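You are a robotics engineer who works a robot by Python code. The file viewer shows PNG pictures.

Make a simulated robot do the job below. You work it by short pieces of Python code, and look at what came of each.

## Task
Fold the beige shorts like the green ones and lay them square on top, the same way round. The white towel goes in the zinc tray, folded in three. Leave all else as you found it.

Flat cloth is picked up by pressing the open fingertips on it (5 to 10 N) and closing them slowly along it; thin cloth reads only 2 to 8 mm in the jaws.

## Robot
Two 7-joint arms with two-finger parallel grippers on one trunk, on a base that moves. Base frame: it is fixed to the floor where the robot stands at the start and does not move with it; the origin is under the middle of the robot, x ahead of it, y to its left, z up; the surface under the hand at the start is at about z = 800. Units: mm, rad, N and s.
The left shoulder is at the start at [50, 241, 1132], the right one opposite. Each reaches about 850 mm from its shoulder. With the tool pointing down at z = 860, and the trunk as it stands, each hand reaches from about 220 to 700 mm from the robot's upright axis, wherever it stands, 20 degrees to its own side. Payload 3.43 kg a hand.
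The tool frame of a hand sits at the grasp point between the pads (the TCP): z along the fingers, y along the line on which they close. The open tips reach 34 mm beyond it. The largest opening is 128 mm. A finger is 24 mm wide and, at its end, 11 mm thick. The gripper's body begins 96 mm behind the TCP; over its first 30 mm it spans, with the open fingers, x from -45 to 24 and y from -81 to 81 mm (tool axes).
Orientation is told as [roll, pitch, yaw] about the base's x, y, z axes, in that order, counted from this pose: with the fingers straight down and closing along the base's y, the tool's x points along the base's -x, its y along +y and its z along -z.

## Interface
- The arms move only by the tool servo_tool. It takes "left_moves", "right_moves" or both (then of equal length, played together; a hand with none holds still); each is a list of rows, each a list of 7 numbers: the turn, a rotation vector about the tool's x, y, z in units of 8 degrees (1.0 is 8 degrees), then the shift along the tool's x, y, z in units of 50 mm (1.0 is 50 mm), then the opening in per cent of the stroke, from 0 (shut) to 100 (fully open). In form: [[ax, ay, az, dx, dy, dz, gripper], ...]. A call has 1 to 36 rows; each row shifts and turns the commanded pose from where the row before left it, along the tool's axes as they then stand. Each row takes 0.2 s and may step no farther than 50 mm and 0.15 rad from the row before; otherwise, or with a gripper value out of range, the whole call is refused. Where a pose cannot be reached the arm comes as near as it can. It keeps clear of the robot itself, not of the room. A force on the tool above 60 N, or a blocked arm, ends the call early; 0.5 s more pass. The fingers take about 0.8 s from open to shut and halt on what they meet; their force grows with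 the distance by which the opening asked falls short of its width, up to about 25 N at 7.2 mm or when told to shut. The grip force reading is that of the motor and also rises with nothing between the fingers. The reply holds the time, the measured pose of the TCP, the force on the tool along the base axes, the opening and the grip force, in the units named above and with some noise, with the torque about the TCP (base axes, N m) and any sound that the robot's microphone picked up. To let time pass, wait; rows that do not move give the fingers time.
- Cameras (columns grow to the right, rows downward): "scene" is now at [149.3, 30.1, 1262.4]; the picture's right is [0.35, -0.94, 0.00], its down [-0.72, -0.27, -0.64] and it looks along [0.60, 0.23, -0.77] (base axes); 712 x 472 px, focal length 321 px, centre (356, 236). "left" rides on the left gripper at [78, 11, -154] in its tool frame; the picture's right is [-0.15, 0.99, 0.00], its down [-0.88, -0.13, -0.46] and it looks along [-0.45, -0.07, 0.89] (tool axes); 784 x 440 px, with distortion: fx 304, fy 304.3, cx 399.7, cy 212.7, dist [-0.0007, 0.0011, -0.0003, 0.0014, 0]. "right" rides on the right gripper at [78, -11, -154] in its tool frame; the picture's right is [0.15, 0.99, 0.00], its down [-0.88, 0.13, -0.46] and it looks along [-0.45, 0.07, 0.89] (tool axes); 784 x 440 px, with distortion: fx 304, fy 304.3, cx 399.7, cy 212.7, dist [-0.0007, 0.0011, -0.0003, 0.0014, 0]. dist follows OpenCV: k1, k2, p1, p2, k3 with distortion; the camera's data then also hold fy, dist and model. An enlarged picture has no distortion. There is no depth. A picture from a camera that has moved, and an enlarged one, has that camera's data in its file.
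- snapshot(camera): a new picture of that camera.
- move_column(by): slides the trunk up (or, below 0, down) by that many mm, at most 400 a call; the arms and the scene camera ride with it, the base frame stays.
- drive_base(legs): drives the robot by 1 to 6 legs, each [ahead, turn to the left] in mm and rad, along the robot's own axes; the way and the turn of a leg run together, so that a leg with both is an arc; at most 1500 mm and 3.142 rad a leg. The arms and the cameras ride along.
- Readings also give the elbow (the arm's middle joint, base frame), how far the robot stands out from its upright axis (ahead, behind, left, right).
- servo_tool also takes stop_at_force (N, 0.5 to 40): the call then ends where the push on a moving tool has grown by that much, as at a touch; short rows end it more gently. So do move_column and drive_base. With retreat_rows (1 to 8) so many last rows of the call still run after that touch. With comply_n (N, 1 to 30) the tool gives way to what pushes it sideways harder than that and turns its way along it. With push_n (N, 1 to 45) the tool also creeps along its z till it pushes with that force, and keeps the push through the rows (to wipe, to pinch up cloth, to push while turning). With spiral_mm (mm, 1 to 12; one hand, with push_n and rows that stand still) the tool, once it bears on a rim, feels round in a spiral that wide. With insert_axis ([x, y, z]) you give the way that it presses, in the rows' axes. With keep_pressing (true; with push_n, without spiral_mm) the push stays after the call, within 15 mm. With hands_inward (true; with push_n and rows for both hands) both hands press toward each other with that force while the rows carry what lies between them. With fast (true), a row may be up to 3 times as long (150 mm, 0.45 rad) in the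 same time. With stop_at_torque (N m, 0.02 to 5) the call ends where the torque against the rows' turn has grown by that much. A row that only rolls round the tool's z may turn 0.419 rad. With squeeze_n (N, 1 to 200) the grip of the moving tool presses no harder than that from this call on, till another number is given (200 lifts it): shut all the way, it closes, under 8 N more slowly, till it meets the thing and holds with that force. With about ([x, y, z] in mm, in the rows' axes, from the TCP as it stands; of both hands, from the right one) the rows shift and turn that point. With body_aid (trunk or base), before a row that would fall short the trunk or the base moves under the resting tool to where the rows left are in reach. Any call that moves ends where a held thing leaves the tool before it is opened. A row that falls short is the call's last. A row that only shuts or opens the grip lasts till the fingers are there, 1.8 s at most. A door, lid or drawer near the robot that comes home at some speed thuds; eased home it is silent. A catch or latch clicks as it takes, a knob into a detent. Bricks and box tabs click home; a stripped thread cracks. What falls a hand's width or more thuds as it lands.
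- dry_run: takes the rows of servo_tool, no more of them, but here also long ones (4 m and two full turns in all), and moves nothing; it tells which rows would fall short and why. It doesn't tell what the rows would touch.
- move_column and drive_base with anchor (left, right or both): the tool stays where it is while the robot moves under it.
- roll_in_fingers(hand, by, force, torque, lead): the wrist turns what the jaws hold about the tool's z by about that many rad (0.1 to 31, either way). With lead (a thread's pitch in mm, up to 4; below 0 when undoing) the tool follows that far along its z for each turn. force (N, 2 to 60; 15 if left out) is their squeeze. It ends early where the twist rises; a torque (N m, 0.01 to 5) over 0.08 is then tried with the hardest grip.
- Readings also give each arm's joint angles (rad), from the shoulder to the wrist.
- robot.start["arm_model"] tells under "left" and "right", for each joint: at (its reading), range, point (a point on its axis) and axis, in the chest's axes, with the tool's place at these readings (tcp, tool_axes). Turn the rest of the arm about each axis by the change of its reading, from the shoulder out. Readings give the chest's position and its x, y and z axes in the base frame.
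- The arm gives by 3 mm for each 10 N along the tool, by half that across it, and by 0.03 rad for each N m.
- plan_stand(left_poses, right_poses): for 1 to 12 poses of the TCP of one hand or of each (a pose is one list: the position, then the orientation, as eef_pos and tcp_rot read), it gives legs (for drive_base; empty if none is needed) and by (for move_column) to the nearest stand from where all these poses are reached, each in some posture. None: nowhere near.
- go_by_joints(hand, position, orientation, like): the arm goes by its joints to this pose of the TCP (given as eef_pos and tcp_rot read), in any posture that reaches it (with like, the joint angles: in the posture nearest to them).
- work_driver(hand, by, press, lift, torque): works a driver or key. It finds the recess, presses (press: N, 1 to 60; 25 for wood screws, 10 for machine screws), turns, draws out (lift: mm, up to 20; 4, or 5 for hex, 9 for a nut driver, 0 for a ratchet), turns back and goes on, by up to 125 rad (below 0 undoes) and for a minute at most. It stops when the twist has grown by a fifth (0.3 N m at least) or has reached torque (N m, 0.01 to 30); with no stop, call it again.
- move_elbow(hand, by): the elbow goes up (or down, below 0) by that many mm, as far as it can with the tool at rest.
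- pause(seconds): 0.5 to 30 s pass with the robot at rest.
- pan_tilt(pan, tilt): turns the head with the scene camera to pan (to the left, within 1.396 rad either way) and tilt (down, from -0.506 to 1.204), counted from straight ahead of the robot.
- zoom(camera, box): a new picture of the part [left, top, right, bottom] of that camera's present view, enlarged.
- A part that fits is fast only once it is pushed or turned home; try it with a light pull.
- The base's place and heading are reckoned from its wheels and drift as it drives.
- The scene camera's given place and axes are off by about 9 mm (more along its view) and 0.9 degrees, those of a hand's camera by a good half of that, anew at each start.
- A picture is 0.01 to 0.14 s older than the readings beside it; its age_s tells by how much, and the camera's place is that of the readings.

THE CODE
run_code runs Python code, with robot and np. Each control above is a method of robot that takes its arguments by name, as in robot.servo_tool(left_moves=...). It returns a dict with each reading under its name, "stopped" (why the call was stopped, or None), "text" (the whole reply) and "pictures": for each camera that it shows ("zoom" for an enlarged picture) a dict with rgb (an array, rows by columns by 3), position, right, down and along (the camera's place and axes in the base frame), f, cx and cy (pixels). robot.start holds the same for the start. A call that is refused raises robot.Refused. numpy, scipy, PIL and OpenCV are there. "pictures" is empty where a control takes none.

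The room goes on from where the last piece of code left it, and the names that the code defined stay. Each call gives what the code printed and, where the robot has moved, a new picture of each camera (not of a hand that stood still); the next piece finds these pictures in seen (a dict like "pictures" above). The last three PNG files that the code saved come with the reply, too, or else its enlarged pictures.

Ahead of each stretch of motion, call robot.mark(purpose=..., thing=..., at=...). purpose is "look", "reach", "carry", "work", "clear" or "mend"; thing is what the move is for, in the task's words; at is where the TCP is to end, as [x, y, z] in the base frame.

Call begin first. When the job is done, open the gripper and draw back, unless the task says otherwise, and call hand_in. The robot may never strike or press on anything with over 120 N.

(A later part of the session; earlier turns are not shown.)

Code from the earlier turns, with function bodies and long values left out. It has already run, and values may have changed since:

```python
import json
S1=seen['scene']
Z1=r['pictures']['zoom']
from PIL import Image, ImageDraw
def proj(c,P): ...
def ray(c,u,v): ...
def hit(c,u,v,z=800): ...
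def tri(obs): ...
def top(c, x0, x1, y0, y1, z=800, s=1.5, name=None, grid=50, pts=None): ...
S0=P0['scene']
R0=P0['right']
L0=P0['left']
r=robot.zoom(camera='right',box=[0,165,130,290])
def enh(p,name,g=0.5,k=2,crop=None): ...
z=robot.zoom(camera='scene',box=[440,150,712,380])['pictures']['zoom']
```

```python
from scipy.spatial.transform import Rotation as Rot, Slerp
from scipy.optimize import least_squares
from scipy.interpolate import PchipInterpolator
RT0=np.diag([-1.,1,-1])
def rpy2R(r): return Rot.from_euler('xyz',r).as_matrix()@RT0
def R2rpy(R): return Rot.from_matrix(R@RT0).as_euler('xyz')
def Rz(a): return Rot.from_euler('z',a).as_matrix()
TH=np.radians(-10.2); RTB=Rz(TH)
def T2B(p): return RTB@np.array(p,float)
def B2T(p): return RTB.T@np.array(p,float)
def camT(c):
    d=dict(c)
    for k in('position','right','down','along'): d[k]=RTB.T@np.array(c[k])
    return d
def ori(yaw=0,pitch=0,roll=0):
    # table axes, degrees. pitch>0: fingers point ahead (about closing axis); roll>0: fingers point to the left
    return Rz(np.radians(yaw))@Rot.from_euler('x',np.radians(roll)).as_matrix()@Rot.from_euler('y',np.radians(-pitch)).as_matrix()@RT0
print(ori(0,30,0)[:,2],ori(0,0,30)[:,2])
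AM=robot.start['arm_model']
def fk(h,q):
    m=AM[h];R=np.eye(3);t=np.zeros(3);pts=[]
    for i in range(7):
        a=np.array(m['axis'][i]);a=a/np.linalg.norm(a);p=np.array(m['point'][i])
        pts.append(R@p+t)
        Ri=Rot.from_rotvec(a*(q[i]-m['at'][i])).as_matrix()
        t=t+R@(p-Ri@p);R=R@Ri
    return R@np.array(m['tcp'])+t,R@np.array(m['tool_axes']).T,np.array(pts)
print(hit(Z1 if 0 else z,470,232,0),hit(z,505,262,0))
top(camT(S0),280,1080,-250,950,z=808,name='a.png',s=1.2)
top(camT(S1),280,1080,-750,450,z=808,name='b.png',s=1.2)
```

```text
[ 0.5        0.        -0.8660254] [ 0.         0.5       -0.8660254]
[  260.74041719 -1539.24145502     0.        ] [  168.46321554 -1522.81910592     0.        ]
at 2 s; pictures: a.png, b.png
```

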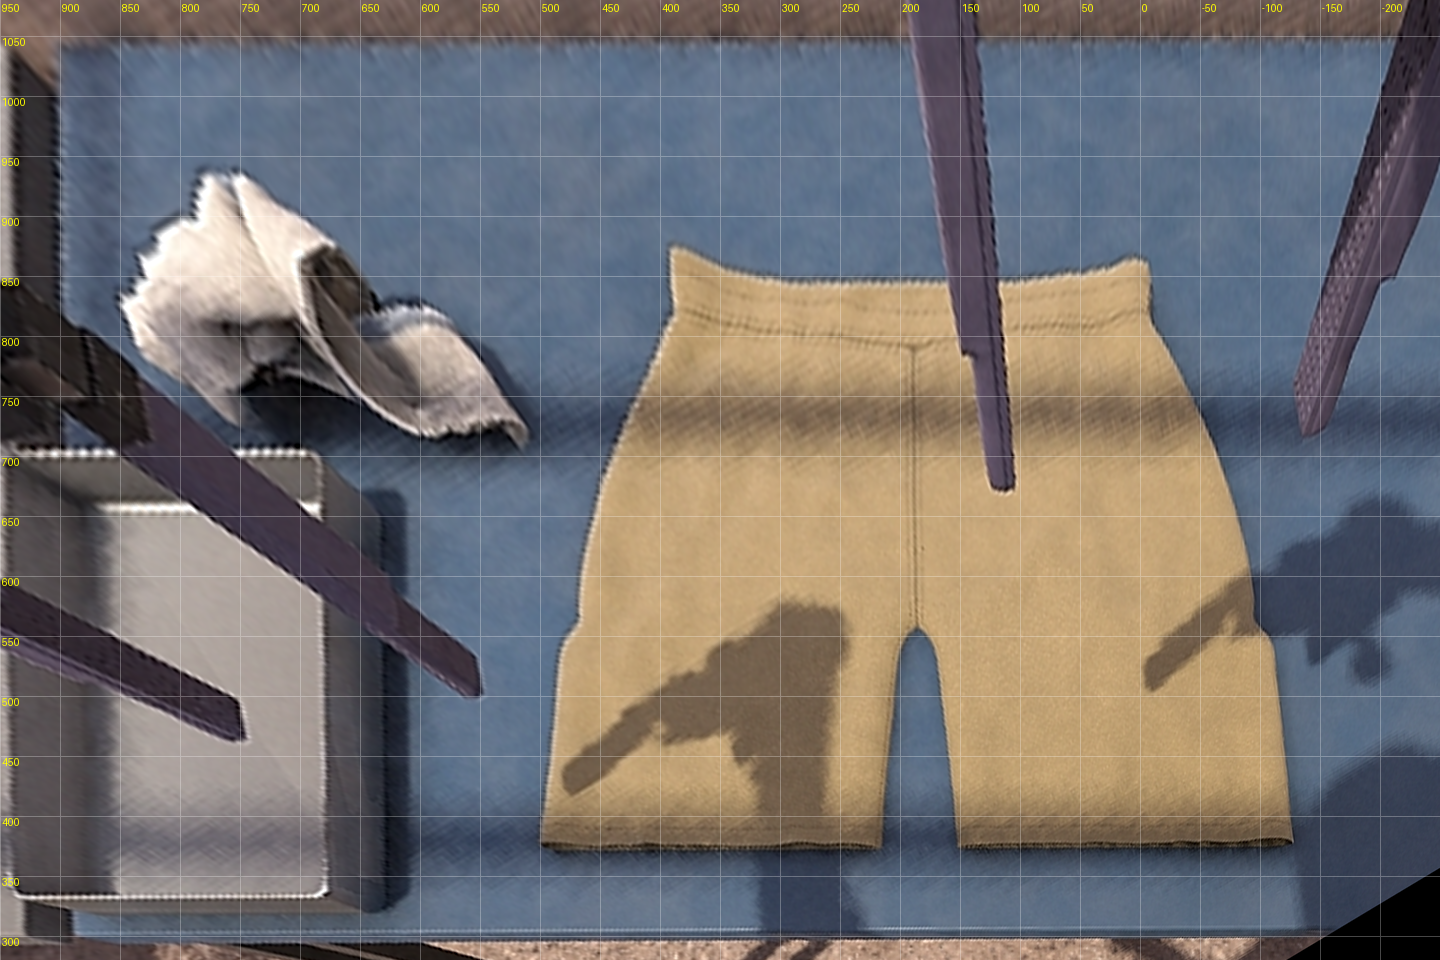

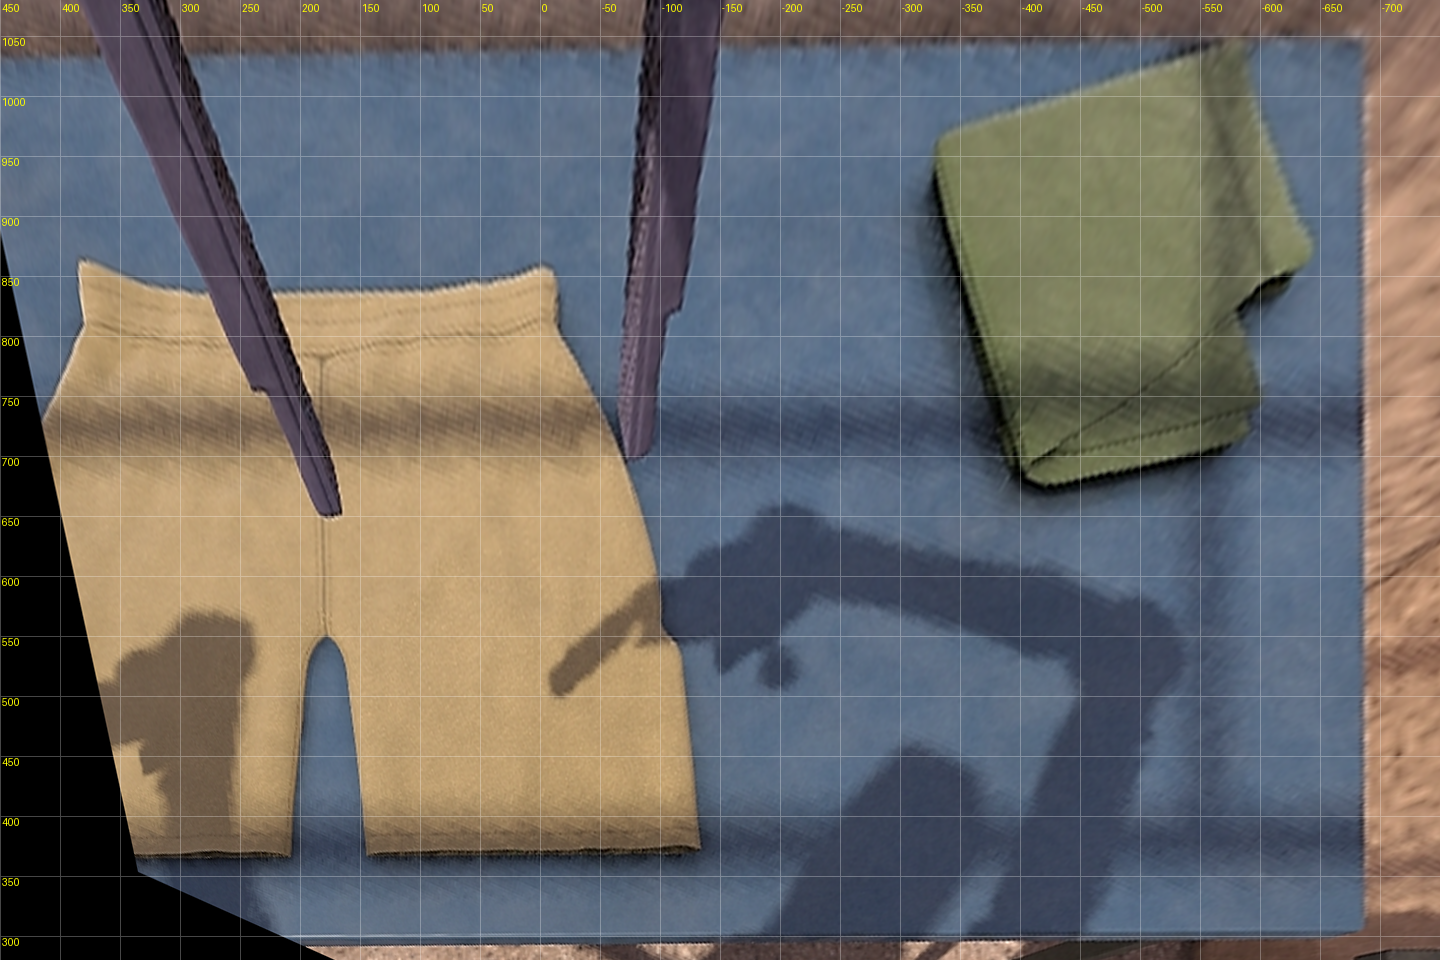

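```python
top(camT(R0),280,800,-450,550,z=808,name='a.png',s=1.2)
top(camT(L0),280,800,-100,900,z=808,name='b.png',s=1.2)
ZF=robot.zoom(camera='scene',box=[110,150,300,270])['pictures']['zoom']
def tips(p,R,gap=128):
    return [np.array(p)+R@np.array([sx*12,sy*(gap/2+t),34]) for sy in(1,-1) for t in (0,11) for sx in(1,-1)]
I=Image.fromarray(ZF['rgb']).resize((1424,944),Image.LANCZOS);D=ImageDraw.Draw(I)
for t in tips([437.1,-55,1059.8],RT0):
    (u,v),_=proj(ZF,t);D.ellipse([2*u-3,2*v-3,2*u+3,2*v+3],outline='red');print(t,2*u,2*v)
I.save('c.png')
```

```text
[ 425.1    9.  1025.8] 245.0565196974685 720.6402952877985
[ 449.1    9.  1025.8] 209.384282279849 608.6083831511903
[ 425.1   20.  1025.8] 152.94632271751288 757.6501866623339
[ 449.1   20.  1025.8] 120.57215505337831 642.6822375131756
[ 425.1 -119.  1025.8] 1162.7744330244632 351.90109595584073
[ 449.1 -119.  1025.8] 1099.456771132483 267.12123152112315
[ 425.1 -130.  1025.8] 1230.4288034606848 324.71755946419637
[ 449.1 -130.  1025.8] 1165.4505498418503 241.80191450030685
at 2 s; pictures: a.png, b.png, c.png
```

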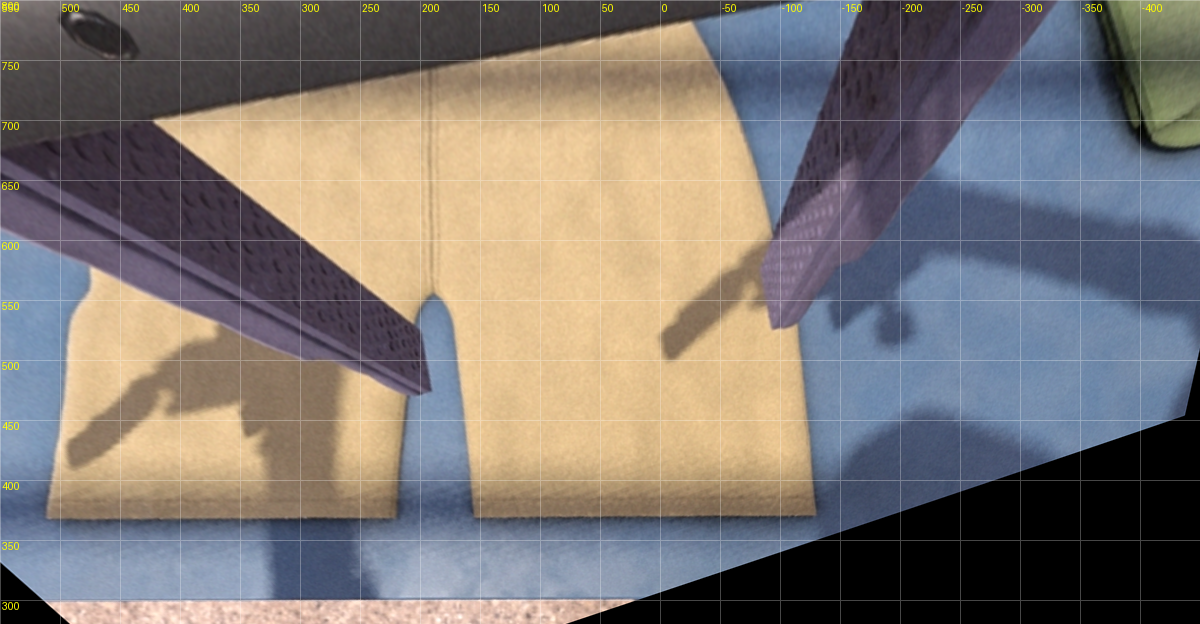

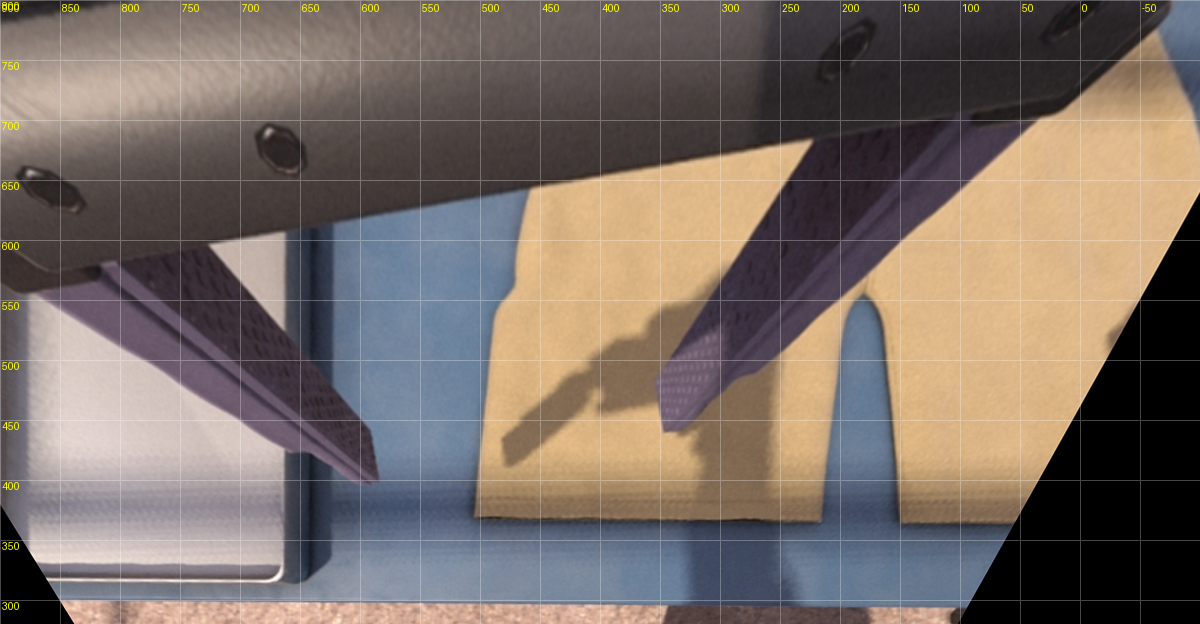

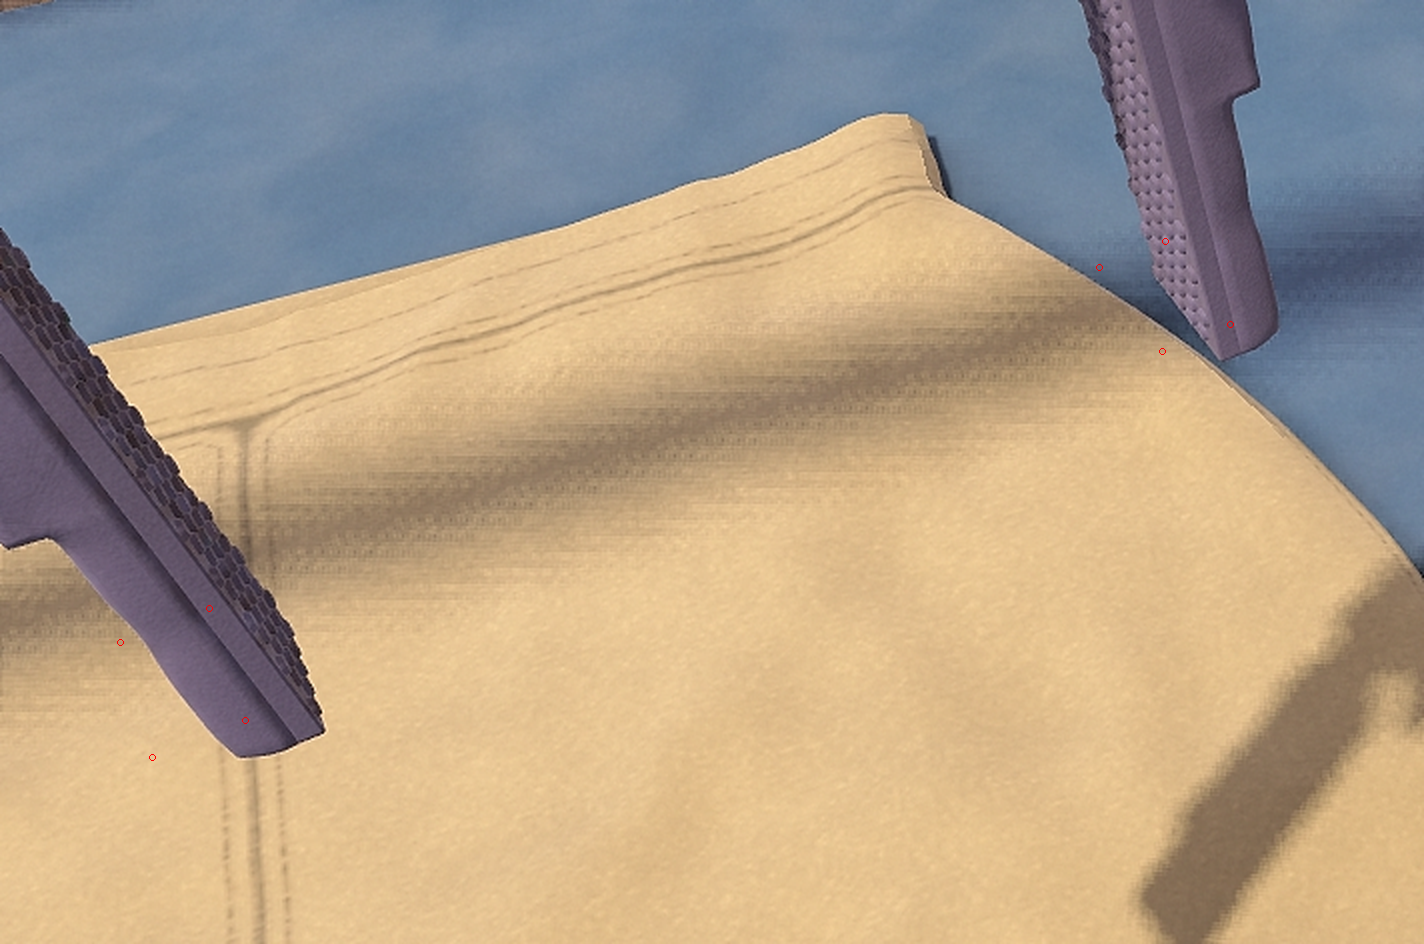

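```python
import os;print(sorted(os.listdir('.'))); print(Image.open('003_zoom.png').info)
ZR=robot.zoom(camera='right',box=[260,120,540,260])['pictures']['zoom']
ZL=robot.zoom(camera='left',box=[260,120,540,260])['pictures']['zoom']
for Z,p,n in((ZR,[437.1,-55,1059.8],'a.png'),(ZL,[459.7,400.1,987.1],'b.png')):
    I=Image.fromarray(Z['rgb']);I=I.resize((I.width*2,I.height*2),Image.LANCZOS);D=ImageDraw.Draw(I)
    for t in tips(p,RT0):
        (u,v),_=proj(Z,t);D.ellipse([2*u-3,2*v-3,2*u+3,2*v+3],outline='red');print(t,round(2*u),round(2*v))
    I.save(n)
```

```text
['.link', '.mark', '.new', '.shown', 'a.png', 'b.png', 'c.png', 'now.json', 'pics', 'printed.txt']
Traceback (most recent call last):
  File "code11", line 2, in <module>
    import os;print(sorted(os.listdir('.'))); print(Image.open('003_zoom.png').info)
                                                    ~~~~~~~~~~^^^^^^^^^^^^^^^^
FileNotFoundError: [Errno 2] No such file or directory: '003_zoom.png'
at 2 s; pictures: none, as the robot has not moved
```

```python
print(sorted(os.listdir('pics')))
try: print(Image.open('pics/003_zoom.png').info)
except Exception as e: print(e)
ZR=robot.zoom(camera='right',box=[260,120,540,260])['pictures']['zoom']
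ZL=robot.zoom(camera='left',box=[260,120,540,260])['pictures']['zoom']
for Z,p,n in((ZR,[437.1,-55,1059.8],'a.png'),(ZL,[459.7,400.1,987.1],'b.png')):
    I=Image.fromarray(Z['rgb']);I=I.resize((I.width*2,I.height*2),Image.LANCZOS);D=ImageDraw.Draw(I)
    for t in tips(p,RT0):
        (u,v),_=proj(Z,t);D.ellipse([2*u-3,2*v-3,2*u+3,2*v+3],outline='red');print(t,round(2*u),round(2*v))
    I.save(n)
```

```text
['000_left.json', '000_left.png', '000_right.json', '000_right.png', '000_scene.json', '000_scene.png', '001_left.json', '001_left.png', '001_right.json', '001_right.png', '001_scene.json', '001_scene.png', '002_zoom.json', '002_zoom.png', '003_zoom.json', '003_zoom.png', '004_zoom.json', '004_zoom.png', '006_left.json', '006_left.png', '006_right.json', '006_right.png', '006_scene.json', '006_scene.png', '007_zoom.json', '007_zoom.png', '008_zoom.json', '008_zoom.png', '009_zoom.json', '009_zoom.png', '010_zoom.json', '010_zoom.png', '011_zoom.json', '011_zoom.png', '012_zoom.json', '012_zoom.png', '013_zoom.json', '013_zoom.png', '014_zoom.json', '014_zoom.png', '015_zoom.json', '015_zoom.png', '016_zoom.json', '016_zoom.png', '017_zoom.json', '017_zoom.png']
{}
[ 425.1    9.  1025.8] 1337 419
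[ 449.1    9.  1025.8] 1280 597
[ 425.1   20.  1025.8] 1427 432
[ 449.1   20.  1025.8] 1366 608
[ 425.1 -119.  1025.8] 240 265
[ 449.1 -119.  1025.8] 240 459
[ 425.1 -130.  1025.8] 141 251
[ 449.1 -130.  1025.8] 146 446
[447.7 464.1 953.1] 1323 270
[471.7 464.1 953.1] 1323 461
[447.7 475.1 953.1] 1420 256
[471.7 475.1 953.1] 1416 449
[447.7 336.1 953.1] 235 422
[471.7 336.1 953.1] 291 598
[447.7 325.1 953.1] 146 435
[471.7 325.1 953.1] 206 610
at 2 s; pictures: a.png, b.png
```

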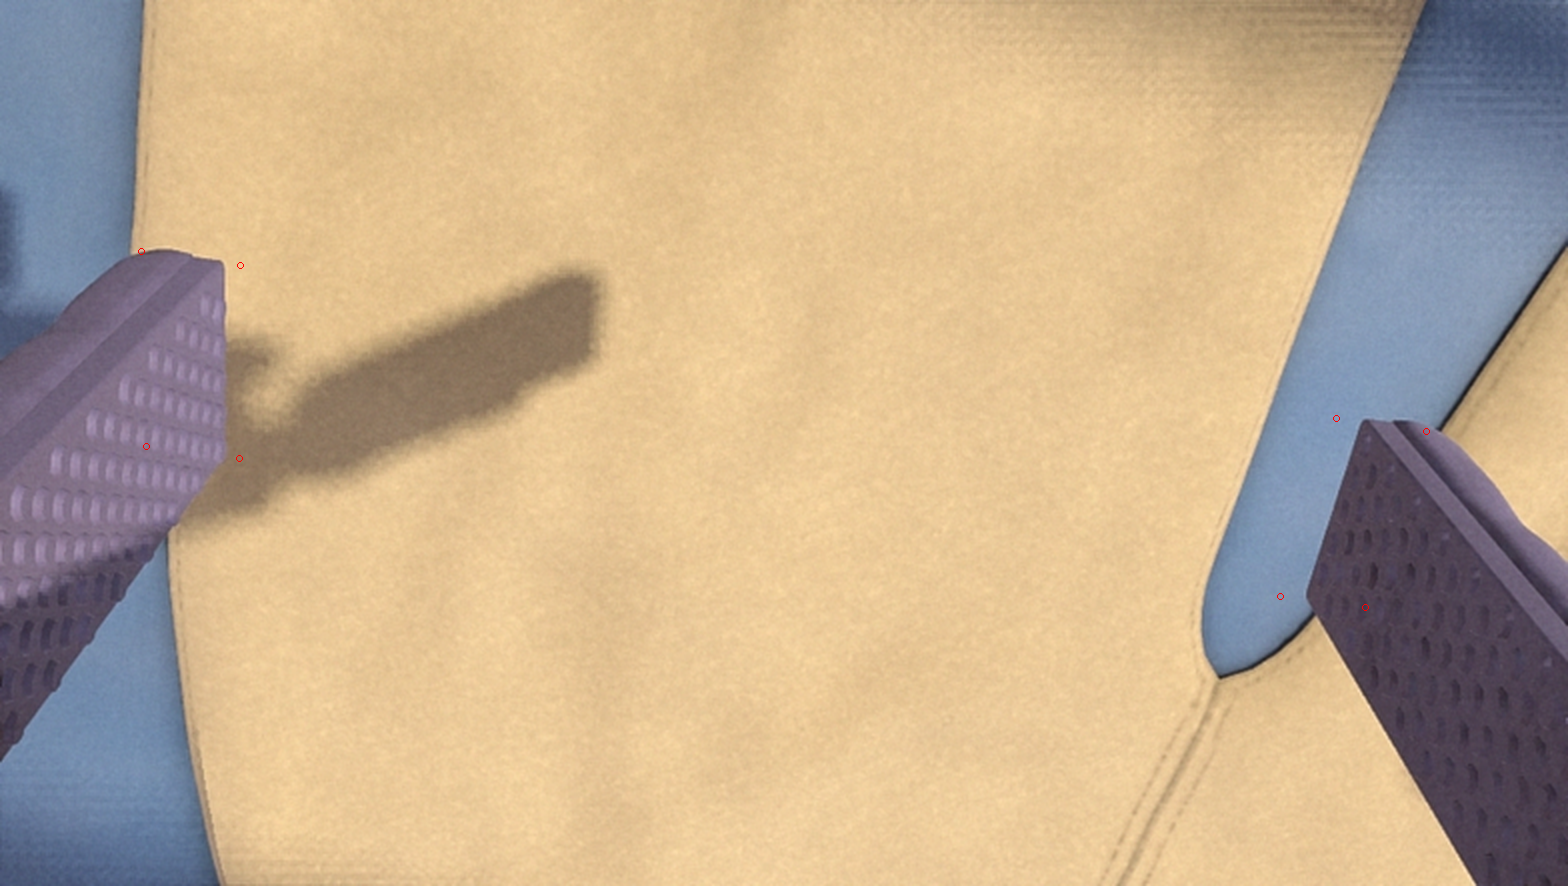

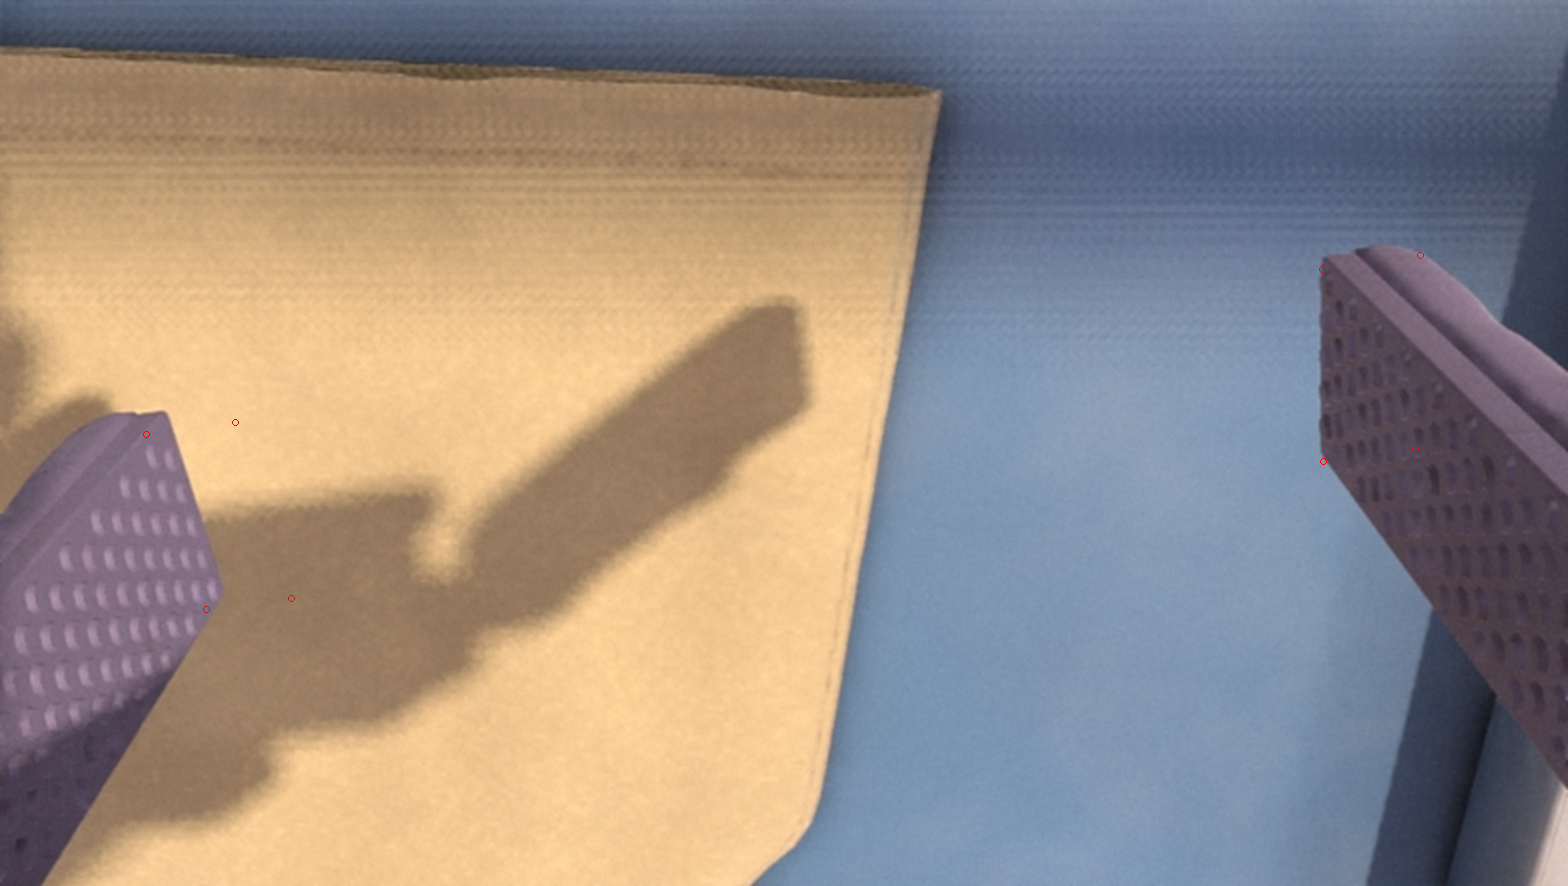

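```python
def loadpic(n):
    d=json.load(open(f'pics/{n}.json'))
    for k in('position','right','down','along','dist'):
        if k in d: d[k]=np.array(d[k],float)
    d['rgb']=np.array(Image.open(f'pics/{n}.png').convert('RGB'));return d
Z3=loadpic('003_zoom');print({a:b for a,b in Z3.items() if a!='rgb'})
CAL={'scene':np.zeros(6),'left':np.zeros(6),'right':np.zeros(6)}
def cal(c,name,x=None):
    x=CAL[name] if x is None else x
    M=np.stack([c['right'],c['down'],c['along']],1);U_,_,V_=np.linalg.svd(M);M=U_@V_
    d=dict(c);d['position']=c['position']+M@x[:3];M=M@Rot.from_rotvec(x[3:]).as_matrix()
    d['right'],d['down'],d['along']=M.T;return d
def tv(c,x1,y1,col,row,z=808,s=1.2): return proj(c,T2B([x1-row/s,y1-col/s,z]))[0]
F={}
def add(n,cn,c,uv): F.setdefault(n,[]).append((cn,c,np.array(uv)))
for n,p in dict(lw=(672,246),cr=(917,627),lho=(541,846),lhi=(882,846),rhi=(958,846),rho=(1293,842),T=(913,347),sr=(1254,622),sl=(579,624)).items(): add(n,'scene',S0,tv(S0,1080,950,*p))
for n,p in dict(lw=(80,260),cr=(326,635),lhi=(291,854),rhi=(367,854),rho=(701,849),T=(321,356),sr=(662,628)).items(): add(n,'scene',S1,tv(S1,1080,450,*p))
for n,p in dict(cr=(433,293),lho=(46,518),lhi=(397,518),rhi=(474,517),rho=(816,516),sl=(90,287)).items(): add(n,'right',R0,tv(R0,800,550,*p))
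for n,p in dict(cr=(864,295),lho=(474,517),lhi=(821,522),rhi=(901,522),sl=(514,287)).items(): add(n,'left',L0,tv(L0,800,900,*p))
# known points: (cam name, cam, tcp, sx, sy, uv, weight)
pr=np.array([437.1,-55,1059.8]);pl=np.array([459.7,400.1,987.1])
K=[('scene',ZF,pr,1,1,(325/2,731/2)),('scene',ZF,pr,1,-1,(1221/2,360/2)),('scene',ZF,pr,-1,-1,(1155/2,275/2)),
('scene',Z3,pl,1,1,(375,327)),('scene',Z3,pl,-1,1,(396,310)),
('right',ZR,pr,1,1,(1364/2,420/2)),('right',ZR,pr,-1,1,(1307/2,597/2)),('right',ZR,pr,1,-1,(224/2,261/2)),('right',ZR,pr,-1,-1,(226/2,459/2)),
('left',ZL,pl,1,1,(1323/2,258/2)),('left',ZL,pl,-1,1,(1322/2,457/2)),('left',ZL,pl,1,-1,(165/2,411/2)),('left',ZL,pl,-1,-1,(224/2,592/2))]
names=list(F)
def unpack(x): return {'scene':x[:6],'left':x[6:12],'right':x[12:18]},x[18:21],x[21],x[22:].reshape(-1,3)
def res(x):
    C,g,z0,P=unpack(x);r=[]
    for k,s in(('scene',1),('left',.6),('right',.6)): r+=list(C[k][:3]/(6*s))+list(C[k][3:]/(0.01*s))
    r+=list(g/1.5)
    for n,p in zip(names,P):
        r.append((p[2]-z0)/(2 if n not in('lw','T') else 6))
        for cn,c,uv in F[n]: r+=list((proj(cal(c,cn,C[cn]),p)[0]-uv)/0.7)
    for cn,c,p,sx,sy,uv in K:
        r+=list((proj(cal(c,cn,C[cn]),p+RT0@np.array([sx*(12+g[0]),sy*(64+g[1]),34+g[2]]))[0]-uv)/(c['f']/320*0.8))
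    return np.array(r)
x0=np.r_[np.zeros(21),808,np.concatenate([hit(F[n][0][1],*F[n][0][2],808) for n in names])]
s=least_squares(res,x0,x_scale='jac');C,g,z0,P=unpack(s.x);CAL.update(C)
np.set_printoptions(precision=3,suppress=True,linewidth=160)
print(s.cost,len(s.fun),C,g,z0)
for n,p in zip(names,P):print(n,B2T(p).round(1))
top(camT(cal(S1,'scene')),280,1080,-750,450,z=z0,name='a.png',s=1.2)
```

```text
{'position': array([ 149.3,   30.1, 1262.4]), 'right': array([ 0.3547, -0.935 ,  0.    ]), 'down': array([-0.7199, -0.2731, -0.638 ]), 'along': array([ 0.5966,  0.2263, -0.77  ]), 'f': 689.0, 'cx': 763.8, 'cy': 506.3, 'age_s': 0.094}
15.187706973445064 110 {'scene': array([-6.097, -1.204, -9.258, -0.001,  0.001,  0.004]), 'left': array([ 3.946,  0.393,  7.304, -0.002,  0.001, -0.009]), 'right': array([-1.186, -0.538,  3.271, -0.004,  0.002,  0.001])} [-0.107  1.146 -1.09 ] 807.0641360967105
lw [873.7 395.3 809.8]
cr [557.3 189.4 807.4]
lho [371.3 508.1 809.5]
lhi [371.5 220.9 805.1]
rhi [371.6 155.8 805.9]
rho [ 372.7 -128.1  808.2]
T [792.5 192.4 808. ]
sr [560.5 -95.9 807.1]
sl [562.9 477.1 805.8]
at 2 s; pictures: a.png
```

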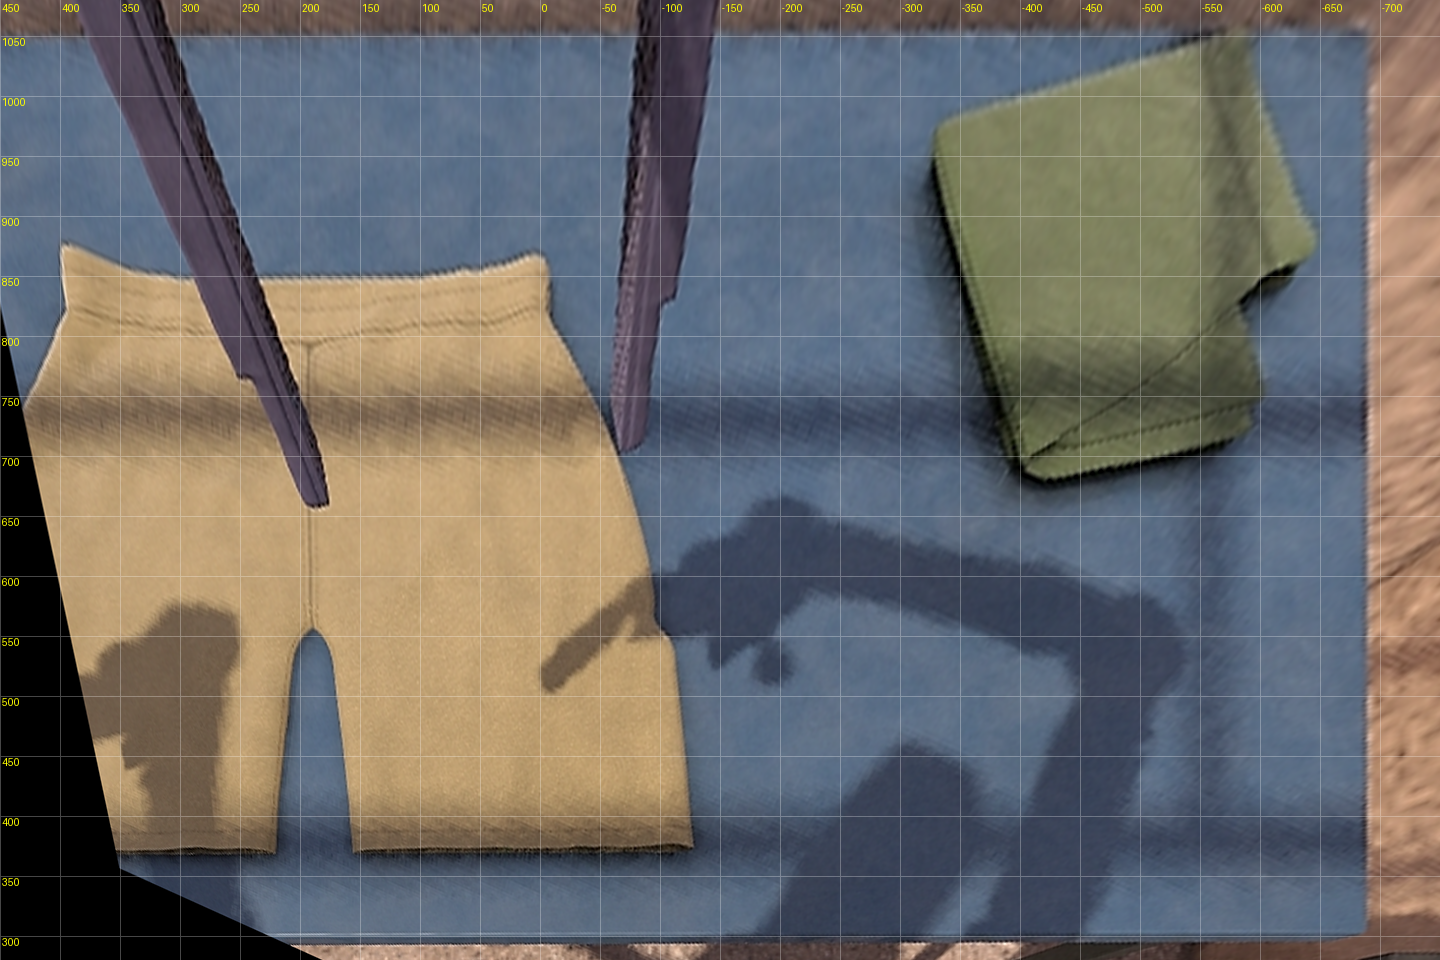

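```python
G12=cal(loadpic('012_zoom'),'right');G13=cal(loadpic('013_zoom'),'scene');GZ=cal(Z1,'scene')
for a,b in[((232,103),(543/1.7,520/1.7)),((272,108),(445/1.7,568/1.7)),((172,109),(665/1.7,442/1.7))]:
    p,e=tri([(G12,*a),(G13,*b)]);print(B2T(p).round(1),np.round(e,1))
for zz in(815,825,835):
    print(zz,[B2T(hit(GZ,u,v,zz))[:2].round().tolist() for u,v in[(380,418),(41,209),(343,76),(566,182),(631,289),(644,316)]])
print('shadow/bottom',[B2T(hit(GZ,u,v,803))[:2].round().tolist() for u,v in[(368,435),(53,232),(562,206),(626,337)]])
```

```text
[ 681.  -396.1  819.8] [0.9 0.9]
[ 680.  -383.5  817.9] [1. 1.]
[ 691.5 -418.7  818.2] [0.4 0.4]
815 [[685.0, -401.0], [954.0, -324.0], [1036.0, -580.0], [850.0, -631.0], [733.0, -592.0], [707.0, -582.0]]
825 [[673.0, -392.0], [936.0, -317.0], [1017.0, -567.0], [835.0, -618.0], [720.0, -580.0], [695.0, -569.0]]
835 [[662.0, -384.0], [919.0, -311.0], [997.0, -555.0], [820.0, -604.0], [707.0, -567.0], [682.0, -557.0]]
shadow/bottom [[689.0, -398.0], [946.0, -328.0], [845.0, -627.0], [708.0, -574.0]]
at 2 s; pictures: none, as the robot has not moved
```

```python
top(camT(cal(S1,'scene')),100,700,-900,300,z=0,name='a.png',s=1.0,grid=100)
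top(camT(cal(S0,'scene')),100,700,-400,1200,z=0,name='b.png',s=0.8,grid=100)
```

```text
at 2 s; pictures: a.png, b.png
```

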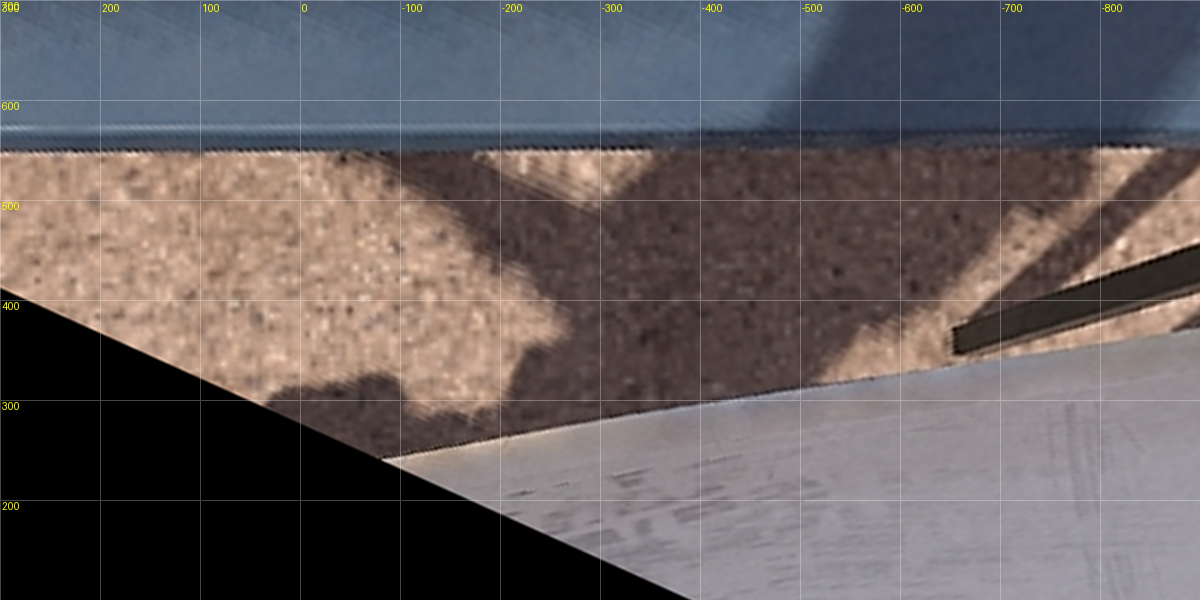

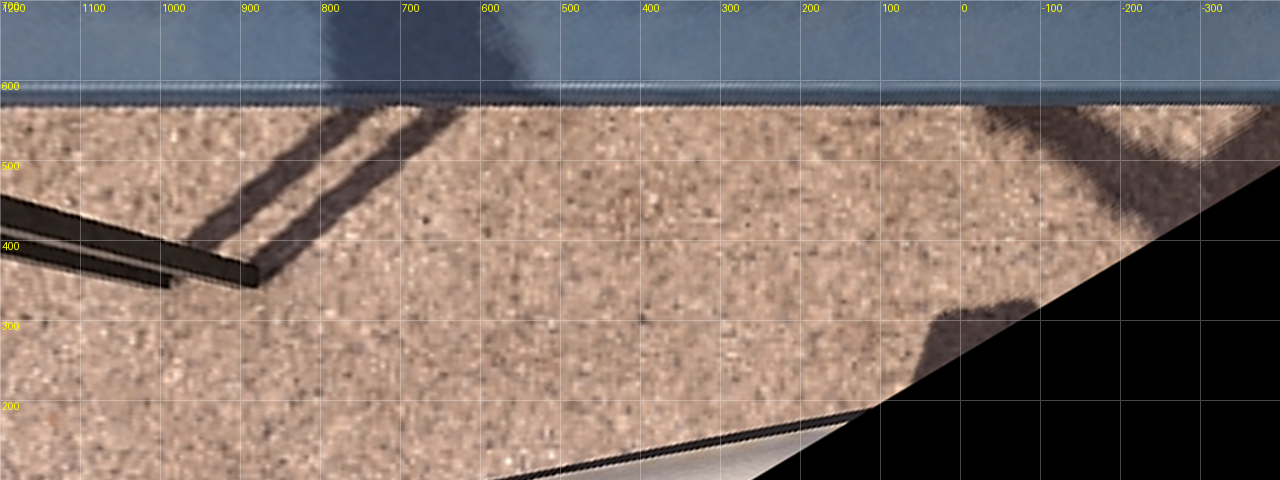

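```python
ST={'last':r}
def upd(r): ST['last']=r; return r
def cur(h):
    r=ST['last'];return np.array(r[h+'_eef_pos'],float),rpy2R(r[h+'_tcp_rot'])
def basepose():
    x,y,a=ST['last']['robot x, y, heading'];p=B2T([x,y,0]);return p[0],p[1],np.degrees(a-TH)
def W(tip,R,g):
    # fingertip centre in table axes -> TCP pose in base frame; g = opening in mm
    return (T2B(np.array(tip,float)-34*R[:,2]),RTB@R,g)
def mkrows(p,R,poses):
    rows=[]
    for q,Q,g in poses:
        rows.append([*(Rot.from_matrix(R.T@Q).as_rotvec()/np.radians(8)),*(R.T@(q-p)/50),float(np.clip(g/1.28,0,100))]);p,R=q,Q
    return [[float(v) for v in x] for x in rows]
def emu(poses,stand):
    # express poses as if the robot stood at stand=(U,V,deg)
    x,y,a=ST['last']['robot x, y, heading'];o=T2B([stand[0],stand[1],0]);M=Rz(a-(np.radians(stand[2])+TH))
    return [(M@(p-o)+np.array([x,y,0]),M@R,g) for p,R,g in poses]
def dry(L=None,Rr=None,show=True):
    kw={}
    if L: kw['left_moves']=mkrows(*cur('left'),L)
    if Rr: kw['right_moves']=mkrows(*cur('right'),Rr)
    d=robot.dry_run(**kw)
    if show: print(d['text'])
    return d
ST['last']=robot.start
ZT=803
def arc(a,b,h,t): 
    a=np.array(a,float);b=np.array(b,float);s=(1-np.cos(np.pi*t))/2
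    return a+(b-a)*s+np.array([0,0,h*np.sin(np.pi*t)])
nA,nB=[425,463,806],[425,-58,822];fA,fB=[822,356,812],[822,56,826]
def foldposes(t):
    return W(arc(nA,nB,200,t),ori(0,-10*t,15*t),0),W(arc(fA,fB,112,t),ori(20*(1-t),28,25*t),0)
A=(150,40,35);Bs=(150,40,-15)
ts=[0,.1,.2,.3,.4,.5];te=[.5,.6,.7,.8,.9,1]
L=emu([foldposes(t)[0] for t in ts],A)+emu([foldposes(t)[0] for t in te],Bs)
Rr=emu([foldposes(t)[1] for t in ts],A)+emu([foldposes(t)[1] for t in te],Bs)
d=dry(L,Rr);print({k:v for k,v in d.items() if k!='text'})
```

```text
left hand would fall short: row 1, 4, 5, 6, 7, 9, 10, 11, 12 (row 1: joint 1, 2 at its end (1 is at the shoulder); short by 5.0 mm and 0.017 rad; another posture of the arm reaches the last pose; with body_aid the robot looks for a place from which the rows are in reach)
right hand would fall short: row 7, 8, 9, 10 (row 7: the arm would meet the robot's body; short by 134.0 mm and 0.192 rad; another posture of the arm reaches the last pose; with body_aid the robot looks for a place from which the rows are in reach)
{'stopped': None, 'left hand would fall short': 'row 1, 4, 5, 6, 7, 9, 10, 11, 12 (row 1: joint 1, 2 at its end (1 is at the shoulder); short by 5.0 mm and 0.017 rad; another posture of the arm reaches the last pose; with body_aid the robot looks for a place from which the rows are in reach)', 'right hand would fall short': "row 7, 8, 9, 10 (row 7: the arm would meet the robot's body; short by 134.0 mm and 0.192 rad; another posture of the arm reaches the last pose; with body_aid the robot looks for a place from which the rows are in reach)", 'pictures': {}}
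at 2 s; pictures: scene
```

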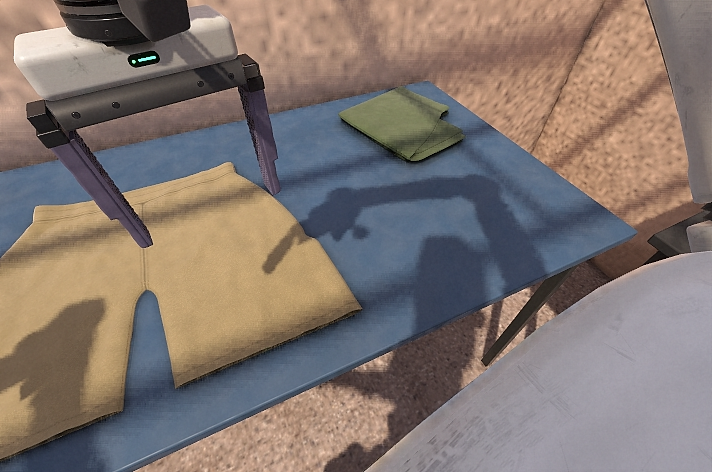

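```python
def zero(h):
    m=AM[h];R=np.eye(3);t=np.zeros(3);ax=[];pts=[]
    for i in range(7):
        a=np.array(m['axis'][i]);a=a/np.linalg.norm(a);p=np.array(m['point'][i])
        pts.append(R@p+t);ax.append(R@a)
        Ri=Rot.from_rotvec(a*(-m['at'][i])).as_matrix();t=t+R@(p-Ri@p);R=R@Ri
    return np.array(ax),np.array(pts),R@np.array(m['tcp'])+t,R@np.array(m['tool_axes']).T
for h in('left','right'):
    for v in zero(h): print(h,v.round(2).tolist())
```

```text
left [[0.0, -1.0, 0.0], [1.0, 0.0, -0.0], [-0.0, 0.0, 1.0], [0.0, -1.0, 0.0], [0.0, 0.0, 1.0], [0.0, -1.0, 0.0], [-0.0, 0.0, 1.0]]
left [[50.0, 176.8, 0.0], [50.0, 241.2, 0.0], [50.02, 241.24, -92.97], [69.95, 241.24, -309.96], [49.96, 241.24, -406.04], [49.94, 241.23, -609.97], [50.0, 241.23, -664.97]]
left [49.94, 241.27, -845.97]
left [[-1.0, -0.0, 0.0], [-0.0, 1.0, -0.0], [-0.0, -0.0, -1.0]]
right [[0.0, -1.0, 0.0], [-1.0, 0.0, -0.0], [0.0, 0.0, -1.0], [-0.0, -1.0, 0.0], [0.0, 0.0, -1.0], [-0.0, -1.0, -0.0], [0.0, 0.0, -1.0]]
right [[50.0, -176.7, 0.0], [50.0, -241.1, 0.0], [50.02, -241.16, -93.05], [70.02, -241.14, -310.0], [49.99, -241.15, -406.02], [50.05, -241.2, -610.09], [50.05, -241.21, -665.09]]
right [50.12, -241.21, -846.09]
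right [[-1.0, 0.0, 0.0], [0.0, 1.0, 0.0], [-0.0, 0.0, -1.0]]
at 2 s; pictures: none, as the robot has not moved
```

```python
LIM=np.array(AM['left']['range']);MY=np.diag([1.,-1,1])
def Ry(a): return Rot.from_euler('y',a).as_matrix()
def ik_all(h,p,R,n=72):
    # p,R in chest axes. returns list of (swivel idx, branch, q, margin, elbow, wrist)
    if h=='right': p=MY@p;R=MY@R@MY
    S=np.array([50,241.2,0]);w=p-236*R[:,2]-S;d=np.linalg.norm(w)
    a=np.hypot(20,310);b=np.hypot(20,300);off=np.arctan2(20,310)+np.arctan2(20,300)
    c=(d*d-a*a-b*b)/(2*a*b)
    if c>1 or c<-1: return []
    q4=np.arccos(c)+off
    e0=np.array([20,0,-310.]);w0=e0+Ry(-q4)@np.array([-20,0,-300.])
    def frame(u,v):
        u=u/np.linalg.norm(u);v=v-u*(u@v);v=v/np.linalg.norm(v);return np.stack([u,v,np.cross(u,v)],1)
    F0=frame(w0,e0);F1=frame(w,np.array([0,0,-1.]));sw=np.arange(n)*2*np.pi/n
    Rs=F1@Rot.from_euler('x',sw[:,None]).as_matrix()@F0.T
    E=Rot.from_matrix(Rs).as_euler('YXZ');Rw=np.transpose(Rs@Ry(-q4),(0,2,1))@R@RT0
    import warnings
    with warnings.catch_warnings():
        warnings.simplefilter('ignore');G=Rot.from_matrix(Rw).as_euler('ZYZ')
    out=[];wrap=lambda x:(x+np.pi)%(2*np.pi)-np.pi
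    for b1 in(0,1):
        A=np.stack([-E[:,0],E[:,1],E[:,2]],1) if b1==0 else np.stack([-E[:,0]+np.pi,np.pi-E[:,1],E[:,2]+np.pi],1)
        for b2 in(0,1):
            B=np.stack([G[:,0],-G[:,1],G[:,2]],1) if b2==0 else np.stack([G[:,0]+np.pi,G[:,1],G[:,2]+np.pi],1)
            Q=wrap(np.c_[A,np.full(n,q4),B]);mg=np.minimum(Q-LIM[:,0],LIM[:,1]-Q).min(1)
            for i in np.where(mg>0)[0]:
                el=S+Rs[i]@e0;wr=S+w
                if h=='right': el=MY@el;wr=MY@wr
                out.append((i,b1*2+b2,Q[i],mg[i],el,wr))
    return out
def tochest(pose,stand,cz=1132):
    o=T2B([stand[0],stand[1],cz]);M=Rz(-(np.radians(stand[2])+TH));return M@(pose[0]-o),M@pose[1]
for h in('left','right'):
    p,R=cur(h);s=ik_all(h,p-np.array([0,0,1132]),R);q=np.array(robot.start[h+'_joint angles'])
    b=min(s,key=lambda x:np.abs(x[2]-q).sum());print(h,b,q)
def summary(h,pose,stand,cz=1132):
    s=ik_all(h,*tochest(pose,stand,cz));o=[]
    for b in range(4):
        sw=[x[0]*5 for x in s if x[1]==b and x[3]>0.05]
        if sw:
            runs=np.split(np.array(sw),np.where(np.diff(sw)>5)[0]+1);o.append(f"b{b}:"+','.join(f'{r[0]}-{r[-1]}' for r in runs))
    return ' '.join(o)
for t,stn in [(t,A) for t in ts]+[(t,Bs) for t in te]:
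    l,rr=foldposes(t);print(t,stn[2],'L',summary('left',l,stn),'| R',summary('right',rr,stn))
```

```text
left (np.int64(24), 2, array([-0.615,  2.217,  0.495,  1.624,  2.086, -1.345,  0.344]), np.float64(0.3486549105428032), array([176.442, 482.976, 148.516]), array([459.7, 400.1,  91.1])) [-0.607  2.224  0.482  1.625  2.094 -1.337  0.34 ]
right (np.int64(24), 1, array([ 2.227,  0.311, -1.91 ,  1.571, -0.948,  1.483, -2.019]), np.float64(0.5237589111140002), array([ 292.379, -318.241,  178.373]), array([437.1, -55.1, 163.8])) [ 2.255  0.302 -1.948  1.571 -0.918  1.459 -2.037]
0 35 L b0:55-135 b1:55-135 | R b0:0-140,340-355 b1:40-140,340-350
0.1 35 L b0:65-135 b1:65-135 | R b0:0-145,345-355 b1:40-145,345-350
0.2 35 L b0:75-145 b1:75-145 | R b0:0-145,340-355 b1:35-145,340-345
0.3 35 L b0:85-155 b1:85-155 | R b0:0-140,340-355 b1:30-140,340-345
0.4 35 L b0:90-165 b1:90-170 | R b0:0-140,335-355 b1:30-140,335-340
0.5 35 L b0:90-165 b1:90-180 | R b0:0-130,335-355 b1:25-130,340-340 b2:120-120 b3:120-120
0.5 -15 L b0:85-125 b1:85-125 b2:95-140 b3:95-140 | R 
0.6 -15 L b0:85-150 b1:85-150 b2:105-120 b3:105-120 | R 
0.7 -15 L b0:85-160 b1:85-175 | R 
0.8 -15 L b0:80-160 b1:80-180 | R b0:85-95 b1:85-95
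0.9 -15 L b0:75-160 b1:75-165 | R b0:35-135 b1:35-135
1 -15 L b0:70-155 b1:70-155 | R b0:25-145 b1:25-145
at 2 s; pictures: none, as the robot has not moved
```

```python
def spheres(h,p,R,el,wr):
    S=np.array([50,241.2 if h=='left' else -241.2,0]);o=[]
    for t in(.35,.6,.8,1):o.append([*(S+(el-S)*t),62])
    for t in(.25,.5,.75,1):o.append([*(el+(wr-el)*t),52])
    for v in[(0,0,-180,45),(-10,50,-115,38),(-10,-50,-115,38),(-10,0,-115,40),(90,0,-165,35),(0,0,-50,25),(0,0,10,20)]:o.append([*(p+R@np.array(v[:3])),v[3]])
    return np.array(o)
def bodyclear(sp):
    c=sp[2:,:3];r=sp[2:,3]
    def box(lo,hi):
        return np.linalg.norm(np.maximum(0,np.maximum(np.array(lo)-c,c-np.array(hi))),axis=1)
    return min((box([-80,-120,-170],[100,120,30])-50-r).min(),(np.linalg.norm(c-[60,0,170],axis=1)-120-r).min(),(box([-60,-60,-900],[60,60,0])-40-r).min())
def cands(h,pose,stand,cz=1132,br=(0,1),step=2,zmin=830):
    p,R=tochest(pose,stand,cz);o=[]
    for i,b,q,mg,el,wr in ik_all(h,p,R):
        if b in br and mg>0.06 and i%step==0 and q[3]>0.35 and el[2]+cz-62>zmin:
            sp=spheres(h,p,R,el,wr);o.append((i*5,b,q,sp,bodyclear(sp)))
    return o
def best(l,rr,stand,cz=1132):
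    Lc=cands('left',l,stand,cz);Rc=cands('right',rr,stand,cz);bs=(-999,None,None)
    Lc=list({x[0]:x for x in Lc}.values());Rc=list({x[0]:x for x in Rc}.values())
    for a in Lc:
        for b in Rc:
            d=(np.linalg.norm(a[3][:,None,:3]-b[3][None,:,:3],axis=2)-a[3][:,None,3]-b[3][None,:,3]).min()
            v=min(d,a[4],b[4])
            if v>bs[0]:bs=(round(v),a[0],b[0])
    return bs
for V0 in(-40,0,40,80):
    for hd in(35,25,15,5,-5):
        print(V0,hd,[best(*foldposes(t),(150,V0,hd))[0] for t in(0,.2,.4,.5,.6,.7,.8,.9,1)])
```

```text
-40 35 [-999, -999, 153, 97, 50, 19, -999, -999, -999]
-40 25 [-999, -999, 107, 99, 50, 29, 4, -999, -999]
-40 15 [-999, -999, -999, 81, 53, 33, 18, 11, 10]
-40 5 [-999, -999, -999, -999, 42, 31, 27, 27, 29]
-40 -5 [-999, -999, -999, -999, -999, -999, 29, 21, -4]
0 35 [-999, 128, 133, 70, 35, -3, -999, -999, -999]
0 25 [-999, -999, 114, 72, 33, 13, -999, -999, -999]
0 15 [-999, -999, 79, 67, 34, 23, 8, -999, -999]
0 5 [-999, -999, -999, -999, 37, 28, 23, 23, 26]
0 -5 [-999, -999, -999, -999, -999, 26, 32, 24, -2]
40 35 [124, 150, 104, 47, 24, -999, -999, -999, -999]
40 25 [-999, 103, 94, 48, 24, -3, -999, -999, -999]
40 15 [-999, -999, 77, 51, 22, 13, -999, -999, -999]
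40 5 [-999, -999, -999, 42, 23, 24, 20, 25, -999]
40 -5 [-999, -999, -999, -999, 26, 29, 36, 20, 0]
80 35 [147, 160, 76, 30, 4, -999, -999, -999, -999]
80 25 [98, 128, 78, 29, 19, -999, -999, -999, -999]
80 15 [-999, 72, 61, 30, 19, 3, -999, -999, -999]
80 5 [-999, -999, 45, 34, 17, 21, 21, -999, -999]
80 -5 [-999, -999, -999, -999, 18, 32, 34, 14, 0]
at 2 s; pictures: none, as the robot has not moved
```

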